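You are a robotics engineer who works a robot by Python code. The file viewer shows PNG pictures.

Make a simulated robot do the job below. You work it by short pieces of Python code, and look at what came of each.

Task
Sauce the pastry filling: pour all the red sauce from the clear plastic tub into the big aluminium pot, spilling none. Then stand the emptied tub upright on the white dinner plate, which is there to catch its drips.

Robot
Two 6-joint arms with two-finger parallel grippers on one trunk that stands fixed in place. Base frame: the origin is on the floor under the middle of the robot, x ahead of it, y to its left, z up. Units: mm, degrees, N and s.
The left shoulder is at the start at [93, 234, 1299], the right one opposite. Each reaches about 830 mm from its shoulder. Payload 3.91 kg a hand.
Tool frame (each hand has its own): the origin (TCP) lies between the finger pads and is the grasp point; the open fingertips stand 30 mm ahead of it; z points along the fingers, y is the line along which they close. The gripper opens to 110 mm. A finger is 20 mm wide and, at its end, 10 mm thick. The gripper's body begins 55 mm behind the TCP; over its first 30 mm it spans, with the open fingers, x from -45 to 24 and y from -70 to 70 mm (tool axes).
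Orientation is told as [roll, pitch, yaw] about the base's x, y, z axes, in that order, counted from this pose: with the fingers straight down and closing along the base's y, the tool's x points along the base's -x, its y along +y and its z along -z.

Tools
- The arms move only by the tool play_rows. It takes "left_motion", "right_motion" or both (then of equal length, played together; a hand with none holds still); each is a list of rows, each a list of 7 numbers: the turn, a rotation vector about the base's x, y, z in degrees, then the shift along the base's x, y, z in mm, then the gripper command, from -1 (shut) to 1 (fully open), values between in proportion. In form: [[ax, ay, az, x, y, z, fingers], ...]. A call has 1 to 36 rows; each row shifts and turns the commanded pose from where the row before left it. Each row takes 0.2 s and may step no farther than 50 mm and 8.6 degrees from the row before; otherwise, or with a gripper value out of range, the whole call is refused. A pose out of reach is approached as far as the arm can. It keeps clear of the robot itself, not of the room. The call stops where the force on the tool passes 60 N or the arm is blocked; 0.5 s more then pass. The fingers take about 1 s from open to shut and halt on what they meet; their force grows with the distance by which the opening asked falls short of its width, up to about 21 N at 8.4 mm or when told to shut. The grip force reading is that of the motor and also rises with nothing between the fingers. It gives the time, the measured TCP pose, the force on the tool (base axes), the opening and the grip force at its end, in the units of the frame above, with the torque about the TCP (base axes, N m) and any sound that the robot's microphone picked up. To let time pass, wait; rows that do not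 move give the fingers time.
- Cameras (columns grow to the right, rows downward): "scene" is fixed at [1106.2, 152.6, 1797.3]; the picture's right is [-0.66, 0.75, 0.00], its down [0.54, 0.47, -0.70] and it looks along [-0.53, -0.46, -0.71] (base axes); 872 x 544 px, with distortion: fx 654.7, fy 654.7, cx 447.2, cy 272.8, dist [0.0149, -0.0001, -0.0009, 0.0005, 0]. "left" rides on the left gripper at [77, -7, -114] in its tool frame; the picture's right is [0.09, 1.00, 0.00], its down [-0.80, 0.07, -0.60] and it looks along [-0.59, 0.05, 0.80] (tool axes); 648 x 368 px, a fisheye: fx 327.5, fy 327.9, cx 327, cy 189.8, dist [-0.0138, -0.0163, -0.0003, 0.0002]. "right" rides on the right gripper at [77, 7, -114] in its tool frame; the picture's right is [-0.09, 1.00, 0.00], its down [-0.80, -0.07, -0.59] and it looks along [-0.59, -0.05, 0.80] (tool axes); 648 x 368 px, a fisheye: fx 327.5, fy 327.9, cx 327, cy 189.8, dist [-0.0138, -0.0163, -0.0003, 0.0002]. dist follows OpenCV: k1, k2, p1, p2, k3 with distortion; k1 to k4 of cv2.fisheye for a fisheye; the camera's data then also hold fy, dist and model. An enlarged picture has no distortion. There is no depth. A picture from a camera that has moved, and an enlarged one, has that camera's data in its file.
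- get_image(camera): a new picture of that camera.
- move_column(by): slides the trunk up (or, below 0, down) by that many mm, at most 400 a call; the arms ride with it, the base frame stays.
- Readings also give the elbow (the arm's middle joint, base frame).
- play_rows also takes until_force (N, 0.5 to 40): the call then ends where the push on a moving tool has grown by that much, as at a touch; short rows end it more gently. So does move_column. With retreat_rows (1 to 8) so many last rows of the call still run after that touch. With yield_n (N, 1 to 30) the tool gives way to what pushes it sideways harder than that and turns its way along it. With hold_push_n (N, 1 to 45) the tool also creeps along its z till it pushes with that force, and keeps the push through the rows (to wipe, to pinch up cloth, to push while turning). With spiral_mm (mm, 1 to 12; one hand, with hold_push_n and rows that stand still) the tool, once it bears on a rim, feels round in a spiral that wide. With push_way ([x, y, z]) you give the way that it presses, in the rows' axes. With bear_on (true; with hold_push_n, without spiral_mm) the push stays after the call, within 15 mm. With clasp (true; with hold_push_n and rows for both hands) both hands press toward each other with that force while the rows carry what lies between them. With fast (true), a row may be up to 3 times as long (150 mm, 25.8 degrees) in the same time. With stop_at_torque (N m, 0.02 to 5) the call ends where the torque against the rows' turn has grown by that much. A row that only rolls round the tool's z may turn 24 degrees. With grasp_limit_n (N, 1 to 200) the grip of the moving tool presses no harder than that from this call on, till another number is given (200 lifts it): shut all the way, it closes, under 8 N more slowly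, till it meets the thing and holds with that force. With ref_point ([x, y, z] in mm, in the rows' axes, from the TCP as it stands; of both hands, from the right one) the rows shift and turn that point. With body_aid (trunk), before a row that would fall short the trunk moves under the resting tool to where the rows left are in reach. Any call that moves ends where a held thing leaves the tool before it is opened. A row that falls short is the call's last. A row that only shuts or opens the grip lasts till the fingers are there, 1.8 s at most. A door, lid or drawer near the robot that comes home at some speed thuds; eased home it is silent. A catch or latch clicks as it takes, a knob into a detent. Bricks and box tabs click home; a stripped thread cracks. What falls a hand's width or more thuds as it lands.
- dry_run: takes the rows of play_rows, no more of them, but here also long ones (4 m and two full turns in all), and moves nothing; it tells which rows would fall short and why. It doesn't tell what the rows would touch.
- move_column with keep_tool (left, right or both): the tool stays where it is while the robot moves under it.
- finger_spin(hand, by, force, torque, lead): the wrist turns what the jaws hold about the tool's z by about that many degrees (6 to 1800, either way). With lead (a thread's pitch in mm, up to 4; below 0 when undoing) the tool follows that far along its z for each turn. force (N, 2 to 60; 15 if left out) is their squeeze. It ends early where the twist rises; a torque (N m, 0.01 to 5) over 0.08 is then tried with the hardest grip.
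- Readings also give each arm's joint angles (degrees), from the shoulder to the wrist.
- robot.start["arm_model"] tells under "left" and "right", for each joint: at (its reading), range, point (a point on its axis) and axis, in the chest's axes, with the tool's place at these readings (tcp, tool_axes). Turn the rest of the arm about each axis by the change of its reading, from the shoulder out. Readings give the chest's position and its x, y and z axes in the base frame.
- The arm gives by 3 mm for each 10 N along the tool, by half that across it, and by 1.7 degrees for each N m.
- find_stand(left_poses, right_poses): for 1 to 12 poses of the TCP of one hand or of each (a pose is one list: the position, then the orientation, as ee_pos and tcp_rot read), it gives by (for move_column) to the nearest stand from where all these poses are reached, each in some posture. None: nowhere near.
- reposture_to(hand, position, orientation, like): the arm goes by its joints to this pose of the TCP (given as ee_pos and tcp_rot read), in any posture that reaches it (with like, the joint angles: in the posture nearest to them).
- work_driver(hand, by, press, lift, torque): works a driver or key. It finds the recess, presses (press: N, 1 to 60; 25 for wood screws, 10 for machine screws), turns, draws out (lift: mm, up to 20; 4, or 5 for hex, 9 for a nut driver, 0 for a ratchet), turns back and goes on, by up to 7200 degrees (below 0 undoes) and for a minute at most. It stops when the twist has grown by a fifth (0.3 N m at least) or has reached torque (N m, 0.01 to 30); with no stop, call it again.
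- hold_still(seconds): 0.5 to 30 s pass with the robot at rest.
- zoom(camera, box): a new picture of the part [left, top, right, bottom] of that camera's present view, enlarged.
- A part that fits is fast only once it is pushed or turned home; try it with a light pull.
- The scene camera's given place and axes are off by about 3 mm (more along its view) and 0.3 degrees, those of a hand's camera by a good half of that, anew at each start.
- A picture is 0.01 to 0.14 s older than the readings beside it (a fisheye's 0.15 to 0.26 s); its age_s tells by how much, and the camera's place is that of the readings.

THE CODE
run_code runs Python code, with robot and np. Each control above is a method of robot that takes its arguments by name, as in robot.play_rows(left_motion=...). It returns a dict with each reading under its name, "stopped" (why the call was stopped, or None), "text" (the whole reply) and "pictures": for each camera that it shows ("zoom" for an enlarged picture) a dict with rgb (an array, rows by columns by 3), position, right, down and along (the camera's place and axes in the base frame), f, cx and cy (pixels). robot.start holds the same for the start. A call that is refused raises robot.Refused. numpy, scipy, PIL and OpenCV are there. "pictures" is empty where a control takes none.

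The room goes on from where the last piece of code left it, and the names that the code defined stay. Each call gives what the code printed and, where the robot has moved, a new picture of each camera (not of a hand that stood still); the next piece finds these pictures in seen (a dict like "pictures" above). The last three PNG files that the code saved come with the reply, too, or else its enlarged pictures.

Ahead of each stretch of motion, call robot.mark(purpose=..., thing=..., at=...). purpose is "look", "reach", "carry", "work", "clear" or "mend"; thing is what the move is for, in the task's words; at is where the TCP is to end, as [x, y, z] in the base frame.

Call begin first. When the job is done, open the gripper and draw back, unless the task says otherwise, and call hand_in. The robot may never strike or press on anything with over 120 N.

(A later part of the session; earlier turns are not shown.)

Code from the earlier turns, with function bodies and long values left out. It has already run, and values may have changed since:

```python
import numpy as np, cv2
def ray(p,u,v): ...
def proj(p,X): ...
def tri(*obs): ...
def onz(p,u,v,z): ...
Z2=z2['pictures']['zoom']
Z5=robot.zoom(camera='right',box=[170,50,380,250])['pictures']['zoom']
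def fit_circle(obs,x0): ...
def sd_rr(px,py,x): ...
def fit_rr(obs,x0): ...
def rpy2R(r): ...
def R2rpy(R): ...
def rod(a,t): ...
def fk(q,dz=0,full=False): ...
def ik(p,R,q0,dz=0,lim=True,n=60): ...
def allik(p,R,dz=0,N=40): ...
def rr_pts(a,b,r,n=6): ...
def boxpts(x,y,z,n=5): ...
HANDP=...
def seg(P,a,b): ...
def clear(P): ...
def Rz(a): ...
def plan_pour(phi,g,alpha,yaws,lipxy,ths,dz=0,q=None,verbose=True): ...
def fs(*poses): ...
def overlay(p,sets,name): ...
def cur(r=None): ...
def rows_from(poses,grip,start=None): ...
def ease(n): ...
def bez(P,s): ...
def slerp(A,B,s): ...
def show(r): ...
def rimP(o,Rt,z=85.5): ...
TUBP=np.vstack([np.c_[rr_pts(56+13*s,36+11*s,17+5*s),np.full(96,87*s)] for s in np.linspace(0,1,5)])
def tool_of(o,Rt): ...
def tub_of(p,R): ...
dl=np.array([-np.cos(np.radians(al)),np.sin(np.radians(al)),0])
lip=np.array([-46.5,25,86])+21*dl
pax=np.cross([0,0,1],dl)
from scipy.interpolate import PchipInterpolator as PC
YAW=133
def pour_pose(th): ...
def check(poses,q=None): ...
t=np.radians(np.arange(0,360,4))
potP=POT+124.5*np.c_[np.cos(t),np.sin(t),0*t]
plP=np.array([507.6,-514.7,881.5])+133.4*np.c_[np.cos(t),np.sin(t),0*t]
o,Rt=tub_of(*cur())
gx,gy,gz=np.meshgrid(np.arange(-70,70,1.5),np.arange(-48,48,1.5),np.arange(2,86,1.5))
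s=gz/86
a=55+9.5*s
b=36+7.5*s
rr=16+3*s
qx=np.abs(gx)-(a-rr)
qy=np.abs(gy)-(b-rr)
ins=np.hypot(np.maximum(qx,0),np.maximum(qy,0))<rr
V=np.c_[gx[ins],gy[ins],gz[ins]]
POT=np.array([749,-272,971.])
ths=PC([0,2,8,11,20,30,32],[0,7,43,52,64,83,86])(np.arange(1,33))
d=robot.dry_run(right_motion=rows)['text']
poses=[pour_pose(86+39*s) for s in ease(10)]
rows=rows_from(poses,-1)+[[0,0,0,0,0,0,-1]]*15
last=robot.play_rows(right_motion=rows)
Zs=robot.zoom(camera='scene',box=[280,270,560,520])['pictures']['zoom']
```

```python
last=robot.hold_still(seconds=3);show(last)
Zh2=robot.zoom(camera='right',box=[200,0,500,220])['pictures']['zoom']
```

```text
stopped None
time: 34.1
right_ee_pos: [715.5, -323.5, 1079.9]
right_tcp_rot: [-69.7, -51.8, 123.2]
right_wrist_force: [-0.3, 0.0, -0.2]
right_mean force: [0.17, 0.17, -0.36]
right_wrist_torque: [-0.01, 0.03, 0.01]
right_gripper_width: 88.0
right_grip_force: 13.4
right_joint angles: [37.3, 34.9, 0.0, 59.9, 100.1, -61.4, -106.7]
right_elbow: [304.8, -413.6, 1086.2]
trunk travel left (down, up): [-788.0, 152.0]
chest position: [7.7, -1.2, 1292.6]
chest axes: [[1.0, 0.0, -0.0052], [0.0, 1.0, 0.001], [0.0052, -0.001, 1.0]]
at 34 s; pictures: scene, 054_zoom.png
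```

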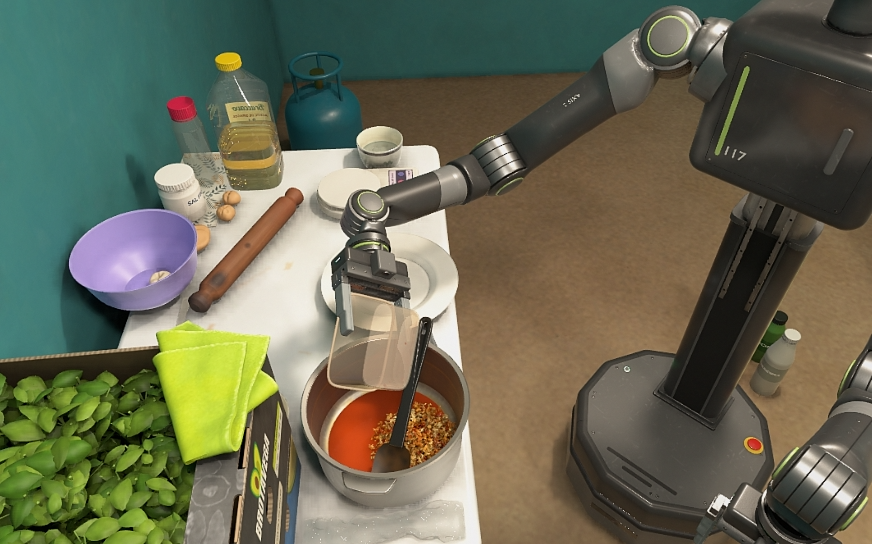

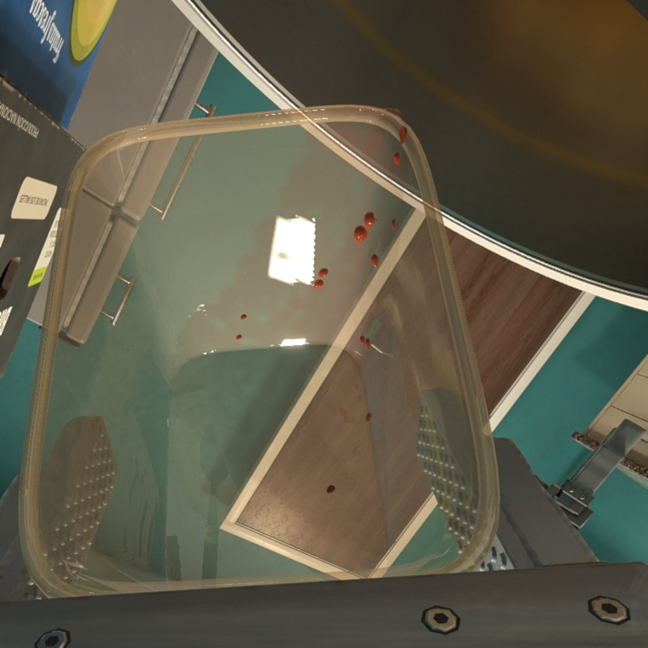

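```python
PL=np.array([507.5,-513.5,860.]);YP=115
pe,Re=tool_of(PL+[0,0,22],Rz(YP));p1,R1_=pour_pose(0)
def sm(t):t=np.clip(t,0,1);return t*t*(3-2*t)
thp=PC([0,1,3,15,18,21],[125,122,110,17,4,0])
poses=[]
for i in range(1,37):
    a,b=pour_pose(float(thp(min(i,21))));s=sm((i-13)/23)
    off=bez([p1,p1+[-50,-130,70],pe+[10,0,190],pe],s)-p1
    poses.append((a+off,Rz((YP-YAW)*s)@b))
check(poses)
rows=rows_from(poses,-1);print(max(np.linalg.norm(r[3:6]) for r in rows),max(np.linalg.norm(r[:3]) for r in rows),robot.dry_run(right_motion=rows)['text'])
```

```text
[ 715. -320. 1082.] [  38.   34.   60.   96.  -62. -106.] 0.0 tub [67. 56. 51.] hand [63. 36. 81.] elb [ 310. -411. 1089.]
[ 715. -311. 1084.] [  39.   34.   63.   89.  -62. -103.] 0.0 tub [69. 56. 50.] hand [67. 37. 80.] elb [ 312. -408. 1088.]
[ 716. -299. 1085.] [ 39.  32.  67.  80. -64. -99.] 0.0 tub [73. 56. 49.] hand [71. 40. 80.] elb [ 316. -401. 1087.]
[ 716. -286. 1085.] [ 40.  31.  71.  70. -66. -96.] 0.0 tub [76. 56. 49.] hand [76. 43. 83.] elb [ 321. -392. 1085.]
[ 717. -273. 1085.] [ 41.  28.  74.  60. -70. -94.] 0.0 tub [67. 57. 50.] hand [79. 48. 89.] elb [ 328. -378. 1083.]
[ 717. -259. 1084.] [ 42.  25.  77.  50. -74. -94.] 0.0 tub [59. 59. 52.] hand [74. 55. 98.] elb [ 336. -360. 1081.]
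[ 717. -245. 1082.] [ 43.  22.  79.  39. -79. -94.] 0.0 tub [53. 60. 55.] hand [ 68.  63. 108.] elb [ 344. -337. 1078.]
[ 718. -232. 1080.] [ 45.  17.  80.  28. -83. -97.] 0.0 tub [50. 63. 60.] hand [ 65.  68. 119.] elb [ 351. -311. 1076.]
[ 718. -220. 1080.] [  46.   13.   81.   17.  -87. -100.] 0.0 tub [47. 67. 65.] hand [ 63.  71. 129.] elb [ 357. -284. 1075.]
[ 719. -210. 1080.] [  47.    9.   81.    6.  -89. -104.] 0.0 tub [45. 69. 69.] hand [ 64.  75. 137.] elb [ 361. -258. 1075.]
[ 719. -203. 1079.] [  48.    5.   80.   -4.  -90. -108.] 0.0 tub [45. 67. 73.] hand [ 66.  79. 143.] elb [ 362. -233. 1075.]
[ 719. -197. 1079.] [  48.    2.   78.  -13.  -90. -112.] 0.0 tub [47. 66. 75.] hand [ 70.  83. 147.] elb [ 362. -213. 1076.]
[ 719. -194. 1079.] [  49.   -1.   77.  -22.  -89. -116.] 0.0 tub [49. 66. 77.] hand [ 75.  85. 149.] elb [ 360. -196. 1076.]
[ 718. -195. 1079.] [  49.   -3.   75.  -29.  -88. -119.] 0.0 tub [50. 66. 77.] hand [ 80.  84. 149.] elb [ 357. -184. 1075.]
[ 716. -202. 1082.] [  48.   -4.   75.  -35.  -88. -121.] 0.0 tub [54. 67. 75.] hand [ 87.  84. 146.] elb [ 354. -178. 1073.]
[ 711. -213. 1086.] [  48.   -4.   76.  -40.  -87. -124.] 0.0 tub [60. 68. 73.] hand [ 94.  82. 141.] elb [ 351. -177. 1069.]
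[ 705. -228. 1092.] [  46.   -4.   77.  -44.  -87. -127.] 0.0 tub [67. 67. 71.] hand [ 99.  81. 134.] elb [ 347. -179. 1064.]
[ 696. -246. 1098.] [  45.   -3.   80.  -45.  -88. -130.] 0.0 tub [73. 64. 73.] hand [103.  80. 127.] elb [ 342. -186. 1058.]
[ 685. -266. 1104.] [  44.   -2.   83.  -46.  -89. -132.] 0.0 tub [77. 59. 82.] hand [107.  78. 124.] elb [ 338. -197. 1052.]
[ 672. -288. 1109.] [  42.    0.   87.  -46.  -90. -135.] 0.0 tub [80. 50. 98.] hand [114.  80. 127.] elb [ 332. -210. 1045.]
[ 656. -311. 1112.] [  40.    2.   92.  -44.  -92. -136.] 0.0 tub [ 84.  44. 119.] hand [118.  86. 137.] elb [ 325. -227. 1037.]
[ 639. -335. 1114.] [  37.    5.   96.  -42.  -94. -137.] 0.0 tub [ 86.  45. 145.] hand [123.  94. 154.] elb [ 316. -247. 1030.]
[ 621. -358. 1113.] [  35.    9.  100.  -40.  -96. -138.] 0.0 tub [ 85.  45. 174.] hand [118.  95. 176.] elb [ 305. -268. 1023.]
[ 602. -381. 1108.] [  32.   12.  104.  -37.  -97. -137.] 0.0 tub [ 83.  45. 203.] hand [114.  88. 200.] elb [ 291. -291. 1016.]
[ 583. -403. 1101.] [  29.   15.  106.  -35.  -98. -136.] 0.0 tub [ 88.  53. 232.] hand [111.  79. 226.] elb [ 275. -314. 1010.]
[ 564. -422. 1090.] [  26.   18.  109.  -32.  -99. -134.] 0.0 tub [ 98.  68. 259.] hand [113.  69. 251.] elb [ 256. -334. 1005.]
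[ 548. -440. 1076.] [  22.   21.  110.  -31.  -98. -132.] 0.0 tub [111.  85. 284.] hand [112.  63. 270.] elb [ 235. -352. 1000.]
[ 533. -454. 1059.] [  19.   23.  111.  -29.  -97. -129.] 0.0 tub [124. 102. 304.] hand [110.  63. 286.] elb [ 214. -365.  996.]
[ 521. -466. 1041.] [  15.   24.  110.  -29.  -95. -126.] 0.0 tub [137. 115. 321.] hand [110.  67. 300.] elb [ 195. -372.  991.]
[ 512. -474. 1021.] [  13.   24.  109.  -29.  -93. -123.] 0.0 tub [147. 124. 334.] hand [111.  72. 311.] elb [ 179. -375.  987.]
[ 505. -480. 1001.] [  11.   24.  108.  -30.  -90. -121.] 0.0 tub [153. 129. 343.] hand [113.  78. 319.] elb [ 166. -374.  983.]
[ 500. -484.  981.] [   9.   23.  106.  -31.  -88. -119.] 0.0 tub [156. 132. 349.] hand [117.  83. 324.] elb [ 156. -370.  979.]
[ 497. -486.  964.] [   8.   22.  104.  -32.  -86. -117.] 0.0 tub [157. 135. 353.] hand [119.  87. 326.] elb [ 150. -366.  976.]
[ 496. -486.  951.] [   7.   21.  102.  -33.  -84. -115.] 0.0 tub [157. 137. 354.] hand [120.  89. 328.] elb [ 146. -361.  973.]
[ 495. -487.  942.] [   7.   21.  101.  -34.  -83. -114.] 0.0 tub [157. 139. 355.] hand [121.  89. 328.] elb [ 144. -358.  971.]
[ 495. -487.  939.] [   7.   20.  100.  -34.  -82. -114.] 0.0 tub [157. 140. 355.] hand [121.  89. 328.] elb [ 143. -357.  971.]
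30.16339486339495 8.697351170668428 every row is in reach
at 34 s; pictures: scene
```

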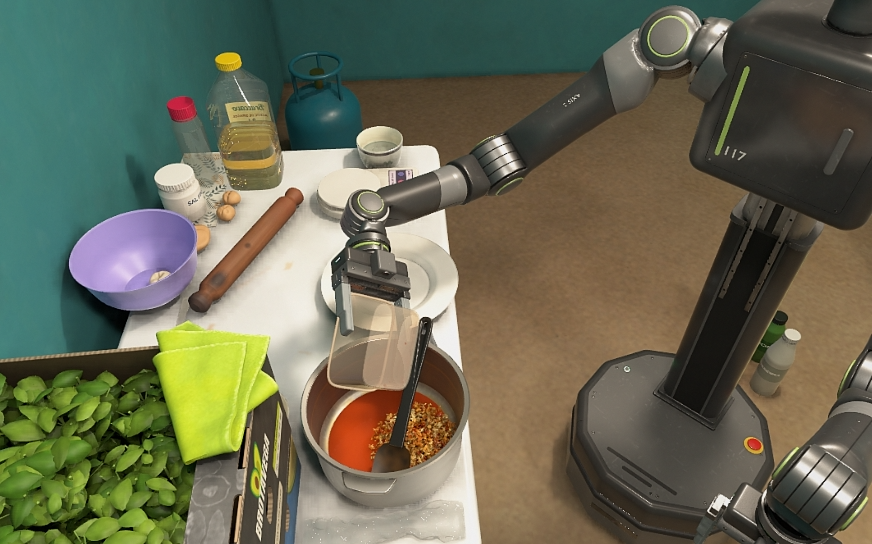

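```python
thp=PC([0,1,3,9,16,19,22],[125,122,110,64,14,3.5,0])
poses=[]
for i in range(1,37):
    a,b=pour_pose(float(thp(min(i,22))));s=sm((i-14)/22)
    off=bez([p1,p1+[-50,-130,60],pe+[10,0,185],pe],s)-p1
    poses.append((a+off,Rz((YP-YAW)*s)@b))
rows=rows_from(poses,-1);print(max(np.linalg.norm(r[3:6]) for r in rows),max(np.linalg.norm(r[:3]) for r in rows))
cm=np.min([np.minimum(clear(tub_of(a,b)[0]+TUBP@tub_of(a,b)[1].T),clear(a+HANDP@b.T)) for a,b in poses],0);print(cm)
d=robot.dry_run(right_motion=rows)['text'];print(d)
if d.startswith('every row') and cm.min()>25:
    robot.mark(purpose='carry',thing='emptied tub onto the white dinner plate',at=(pe-[0,0,22]).tolist())
    last=robot.play_rows(right_motion=rows);show(last)
    Zs=robot.zoom(camera='scene',box=[300,200,500,345])['pictures']['zoom']
    Zh=robot.zoom(camera='right',box=[130,0,530,250])['pictures']['zoom']
```

```text
31.525046129053784 8.03005287658423
[44.72634559 36.3424845  48.85016943]
every row is in reach
stopped None
time: 41.8
right_ee_pos: [494.7, -486.2, 939.5]
right_tcp_rot: [0.5, 59.9, 115.2]
right_wrist_force: [0.7, 0.0, 0.5]
right_wrist_torque: [0.02, -0.03, 0.02]
right_gripper_width: 88.0
right_grip_force: 13.7
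right_joint angles: [6.1, 20.8, 0.0, 101.8, -33.9, -82.8, -114.3]
right_elbow: [139.8, -361.0, 966.8]
right joints allow a turn about the tool's z of: [280.0, -50.0]
trunk travel left (down, up): [-788.0, 152.0]
chest position: [6.0, -1.5, 1292.7]
chest axes: [[1.0, 0.0, -0.0043], [0.0, 1.0, 0.0007], [0.0043, -0.0007, 1.0]]
at 42 s; pictures: scene, right, 060_zoom.png, 061_zoom.png
```

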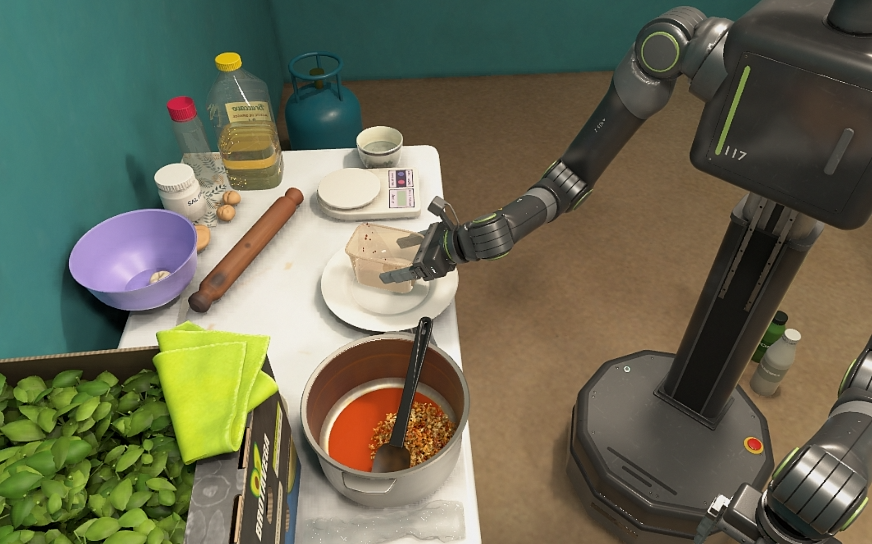

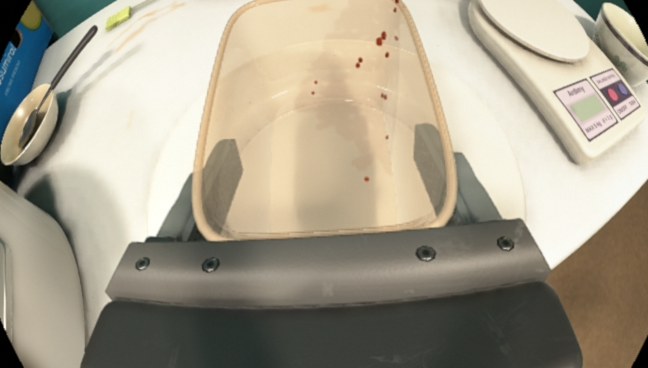

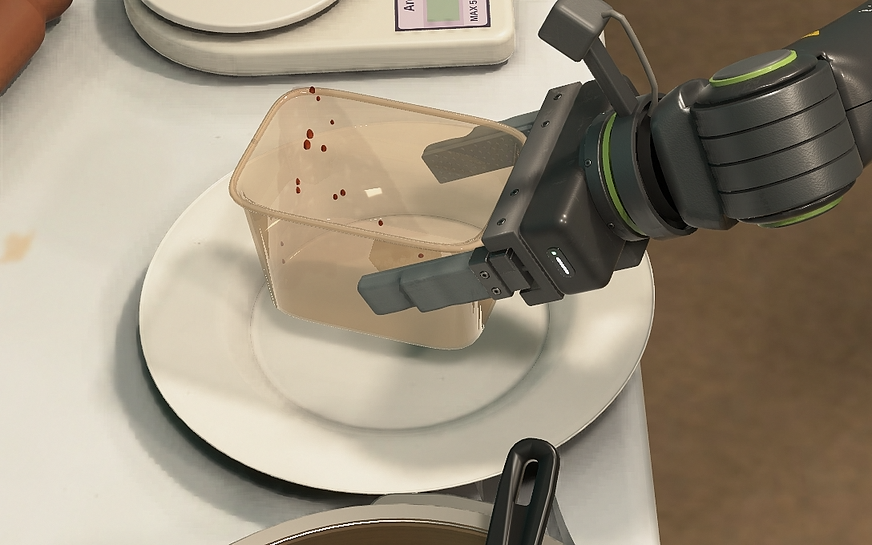

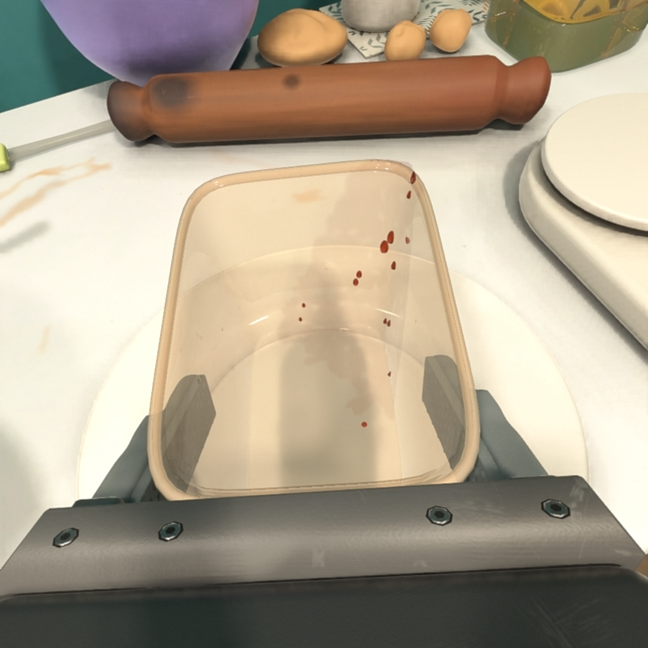

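```python
f1=fit_circle([(Zh,[(78,470),(95,400),(135,335),(215,270),(310,247),(400,253),(490,293),(560,370),(588,460)]),(Z5,[(65,275),(255,107),(503,320),(320,495),(430,172),(120,155),(440,455)])],[507,-514,880,133]);print(f1)
f2=fit_circle([(Zh,[(232,372),(270,343),(330,328),(385,340),(420,365)]),(Z5,[(168,290),(275,197),(416,320),(315,417),(370,232),(200,222)])],[507,-514,862,78]);print(f2)
o,Rt=tub_of(*cur());print(o,Rt[:,2])
dxy=np.clip((f1[0][:2]+f2[0][:2])/2-o[:2],-6,6)
rows=[[0,0,0,float(dxy[0]/3),float(dxy[1]/3),-5,-1]]*3+[[0,0,0,0,0,-2,-1]]*10
robot.mark(purpose='carry',thing='emptied tub onto the white dinner plate',at=(pe-[0,0,22]).tolist())
last=robot.play_rows(right_motion=rows,until_force=2);show(last);print(tub_of(*cur())[0])
Zs=robot.zoom(camera='scene',box=[300,200,500,345])['pictures']['zoom']
```

```text
(array([ 507.5, -514. ,  875.9,  133.3]), np.float64(3.3))
(array([ 507.5, -514.3,  858.2,   76.8]), np.float64(4.2))
[ 507.08780535 -513.19230823  882.60037281] [0.00237851 0.00111267 0.99999655]
stopped stopped in row 11 (right hand): the force on the tool changed by as much as was asked; the commanded pose now lies on the row's line, as far along as the tool got
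time: 44.4
right_ee_pos: [494.4, -486.7, 914.0]
right_tcp_rot: [0.2, 60.0, 115.1]
right_wrist_force: [0.4, 0.6, 0.3]
right_wrist_torque: [0.02, -0.04, 0.01]
right_gripper_width: 88.0
right_grip_force: 13.9
right_joint angles: [5.3, 19.4, 0.0, 97.9, -35.8, -78.8, -111.6]
right_elbow: [135.6, -350.6, 966.7]
right joints allow a turn about the tool's z of: [280.0, -60.0]
trunk travel left (down, up): [-788.0, 152.0]
chest position: [5.8, -1.3, 1292.7]
chest axes: [[1.0, 0.0, -0.0042], [0.0, 1.0, 0.0006], [0.0042, -0.0006, 1.0]]
stopped in row 11 (right hand): the force on the tool changed by as much as was asked; the commanded pose now lies on the row's line, as far along as the tool got
[ 507.04018782 -513.68391156  857.15192027]
at 44 s; pictures: scene, right, 064_zoom.png
```

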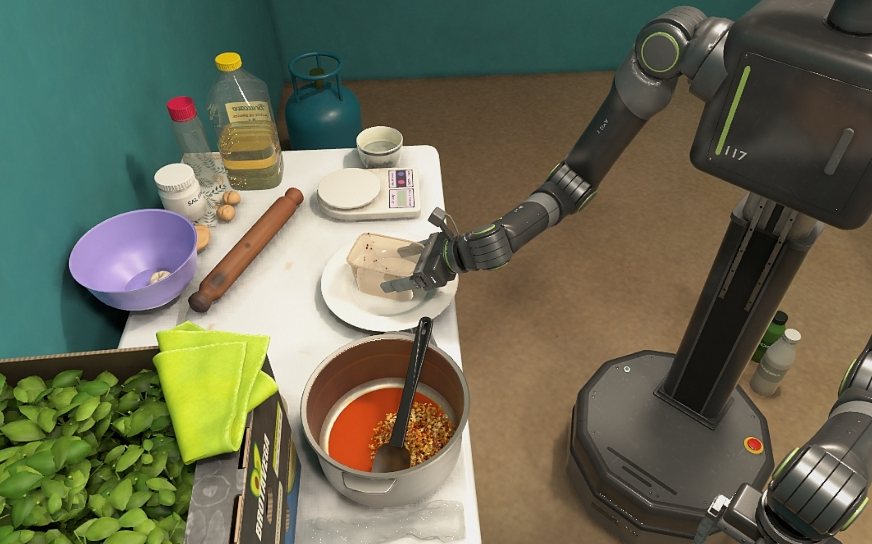

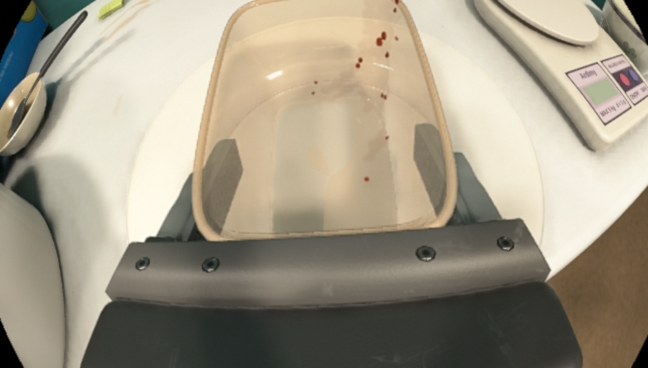

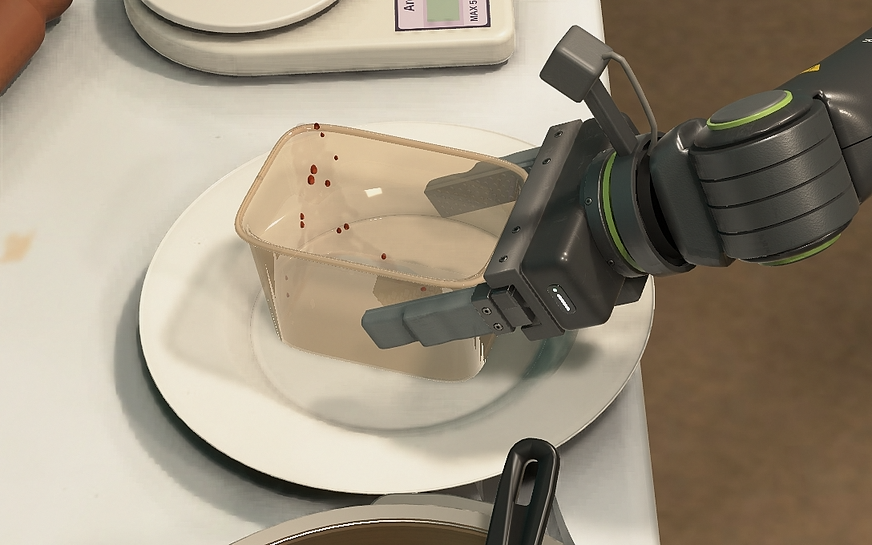

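```python
p,R=cur();pend=p-R[:,2]*135+[0,0,25]
poses=[(bez([p,p-R[:,2]*90,pend],s),R) for s in ease(8)]
check(poses[1::2])
rows=[[0,0,0,0,0,0,1]]*2+rows_from(poses,1)
d=robot.dry_run(right_motion=rows)['text'];print(d)
if d.startswith('every row'):
    robot.mark(purpose='clear',thing='emptied tub',at=pend.tolist())
    last=robot.play_rows(right_motion=rows);show(last)
    Za=robot.zoom(camera='scene',box=[290,170,490,345])['pictures']['zoom']
    Zb=robot.zoom(camera='scene',box=[260,300,540,544])['pictures']['zoom']
    Zh=robot.zoom(camera='right',box=[170,0,490,240])['pictures']['zoom']
```

```text
[ 485. -465.  928.] [   5.   16.  102.  -38.  -81. -114.] 0.0 tub [153. 133. 356.] hand [121.  88. 332.] elb [ 132. -333.  961.]
[ 466. -425.  960.] [   4.   10.  111.  -44.  -87. -121.] 0.0 tub [151. 116. 355.] hand [124.  87. 342.] elb [ 126. -295.  951.]
[ 451. -393.  992.] [   4.    3.  119.  -50.  -90. -129.] 0.0 tub [155. 117. 356.] hand [135. 100. 351.] elb [ 127. -255.  947.]
[ 445. -381. 1006.] [   5.    0.  121.  -52.  -91. -132.] 0.0 tub [156. 118. 357.] hand [139. 104. 354.] elb [ 130. -238.  947.]
every row is in reach
stopped None
time: 47.8
right_ee_pos: [445.2, -382.2, 1006.0]
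right_tcp_rot: [0.4, 60.0, 115.2]
right_wrist_force: [-0.4, -0.1, 0.1]
right_wrist_torque: [-0.01, -0.01, 0.01]
right_gripper_width: 110.0
right_grip_force: 0.1
right_joint angles: [4.3, 0.7, 0.0, 122.5, -51.8, -91.3, -132.5]
right_elbow: [126.3, -236.9, 946.7]
right joints allow a turn about the tool's z of: [300.0, -40.0]
trunk travel left (down, up): [-788.0, 152.0]
chest position: [4.9, 0.1, 1292.7]
chest axes: [[1.0, 0.0, -0.004], [0.0, 1.0, 0.0], [0.004, 0.0, 1.0]]
at 48 s; pictures: scene, right, 068_zoom.png, 069_zoom.png, 070_zoom.png
```

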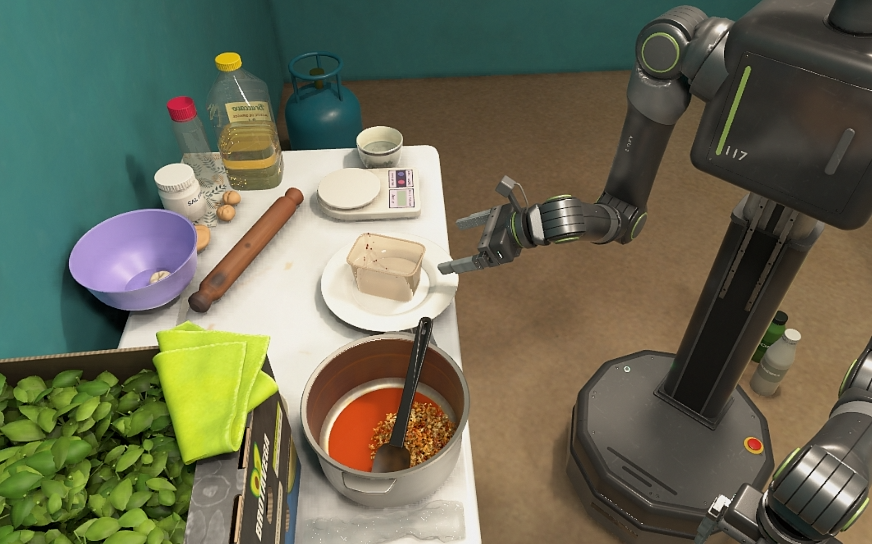

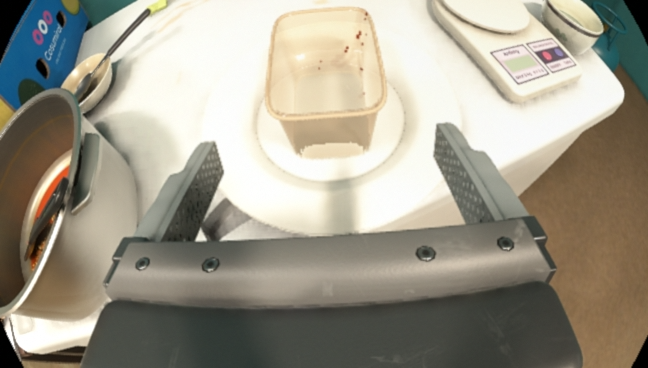

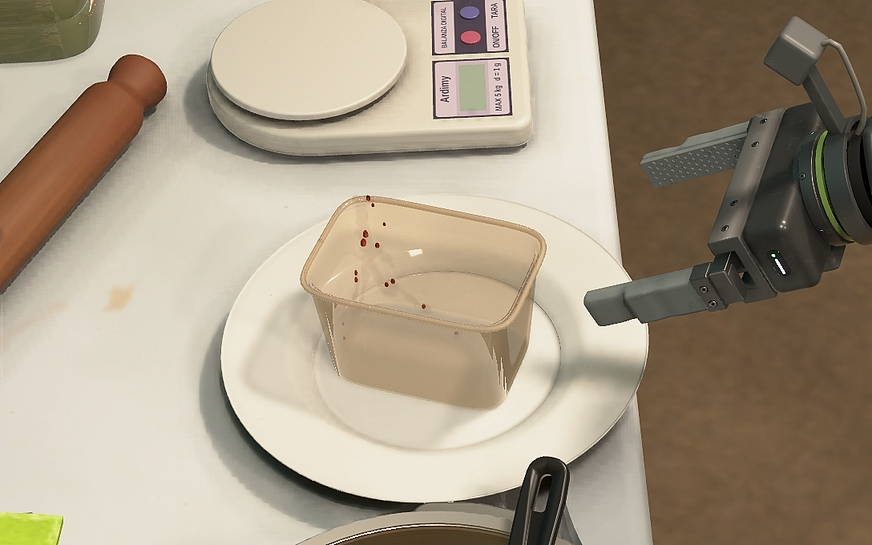

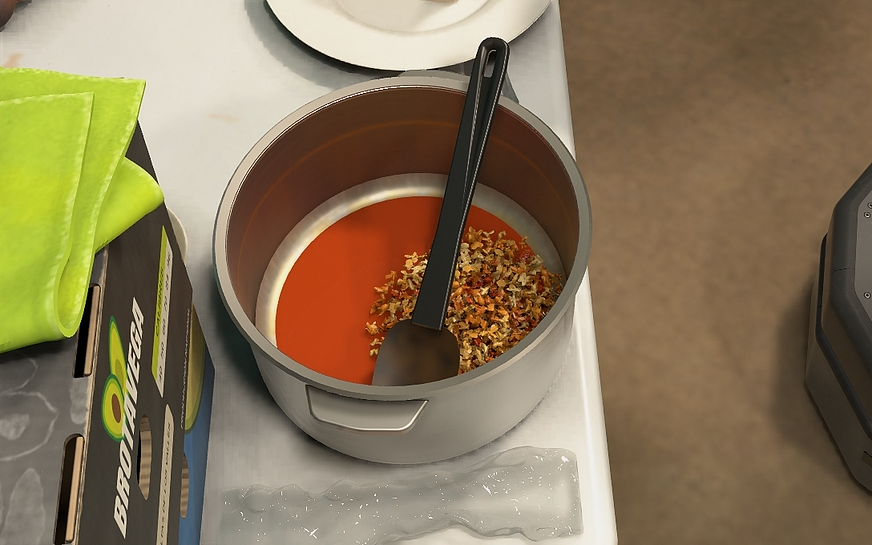

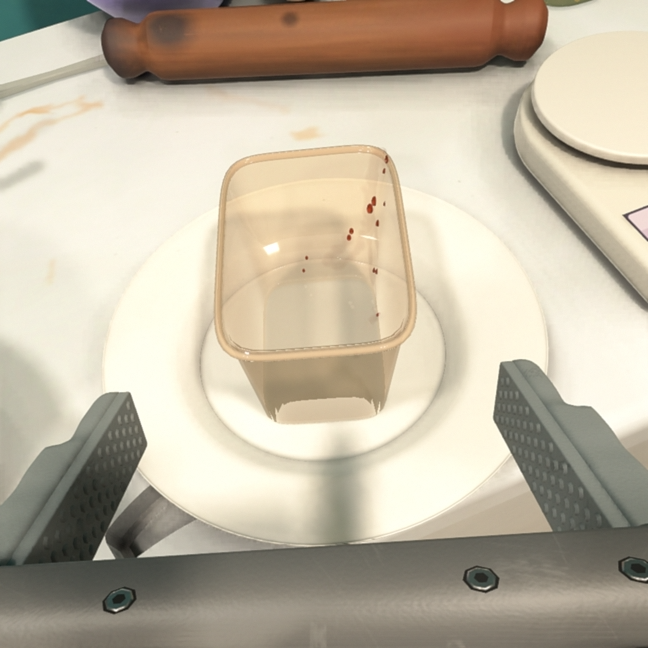

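Request:
hand_in()

```text
Handed in.
```

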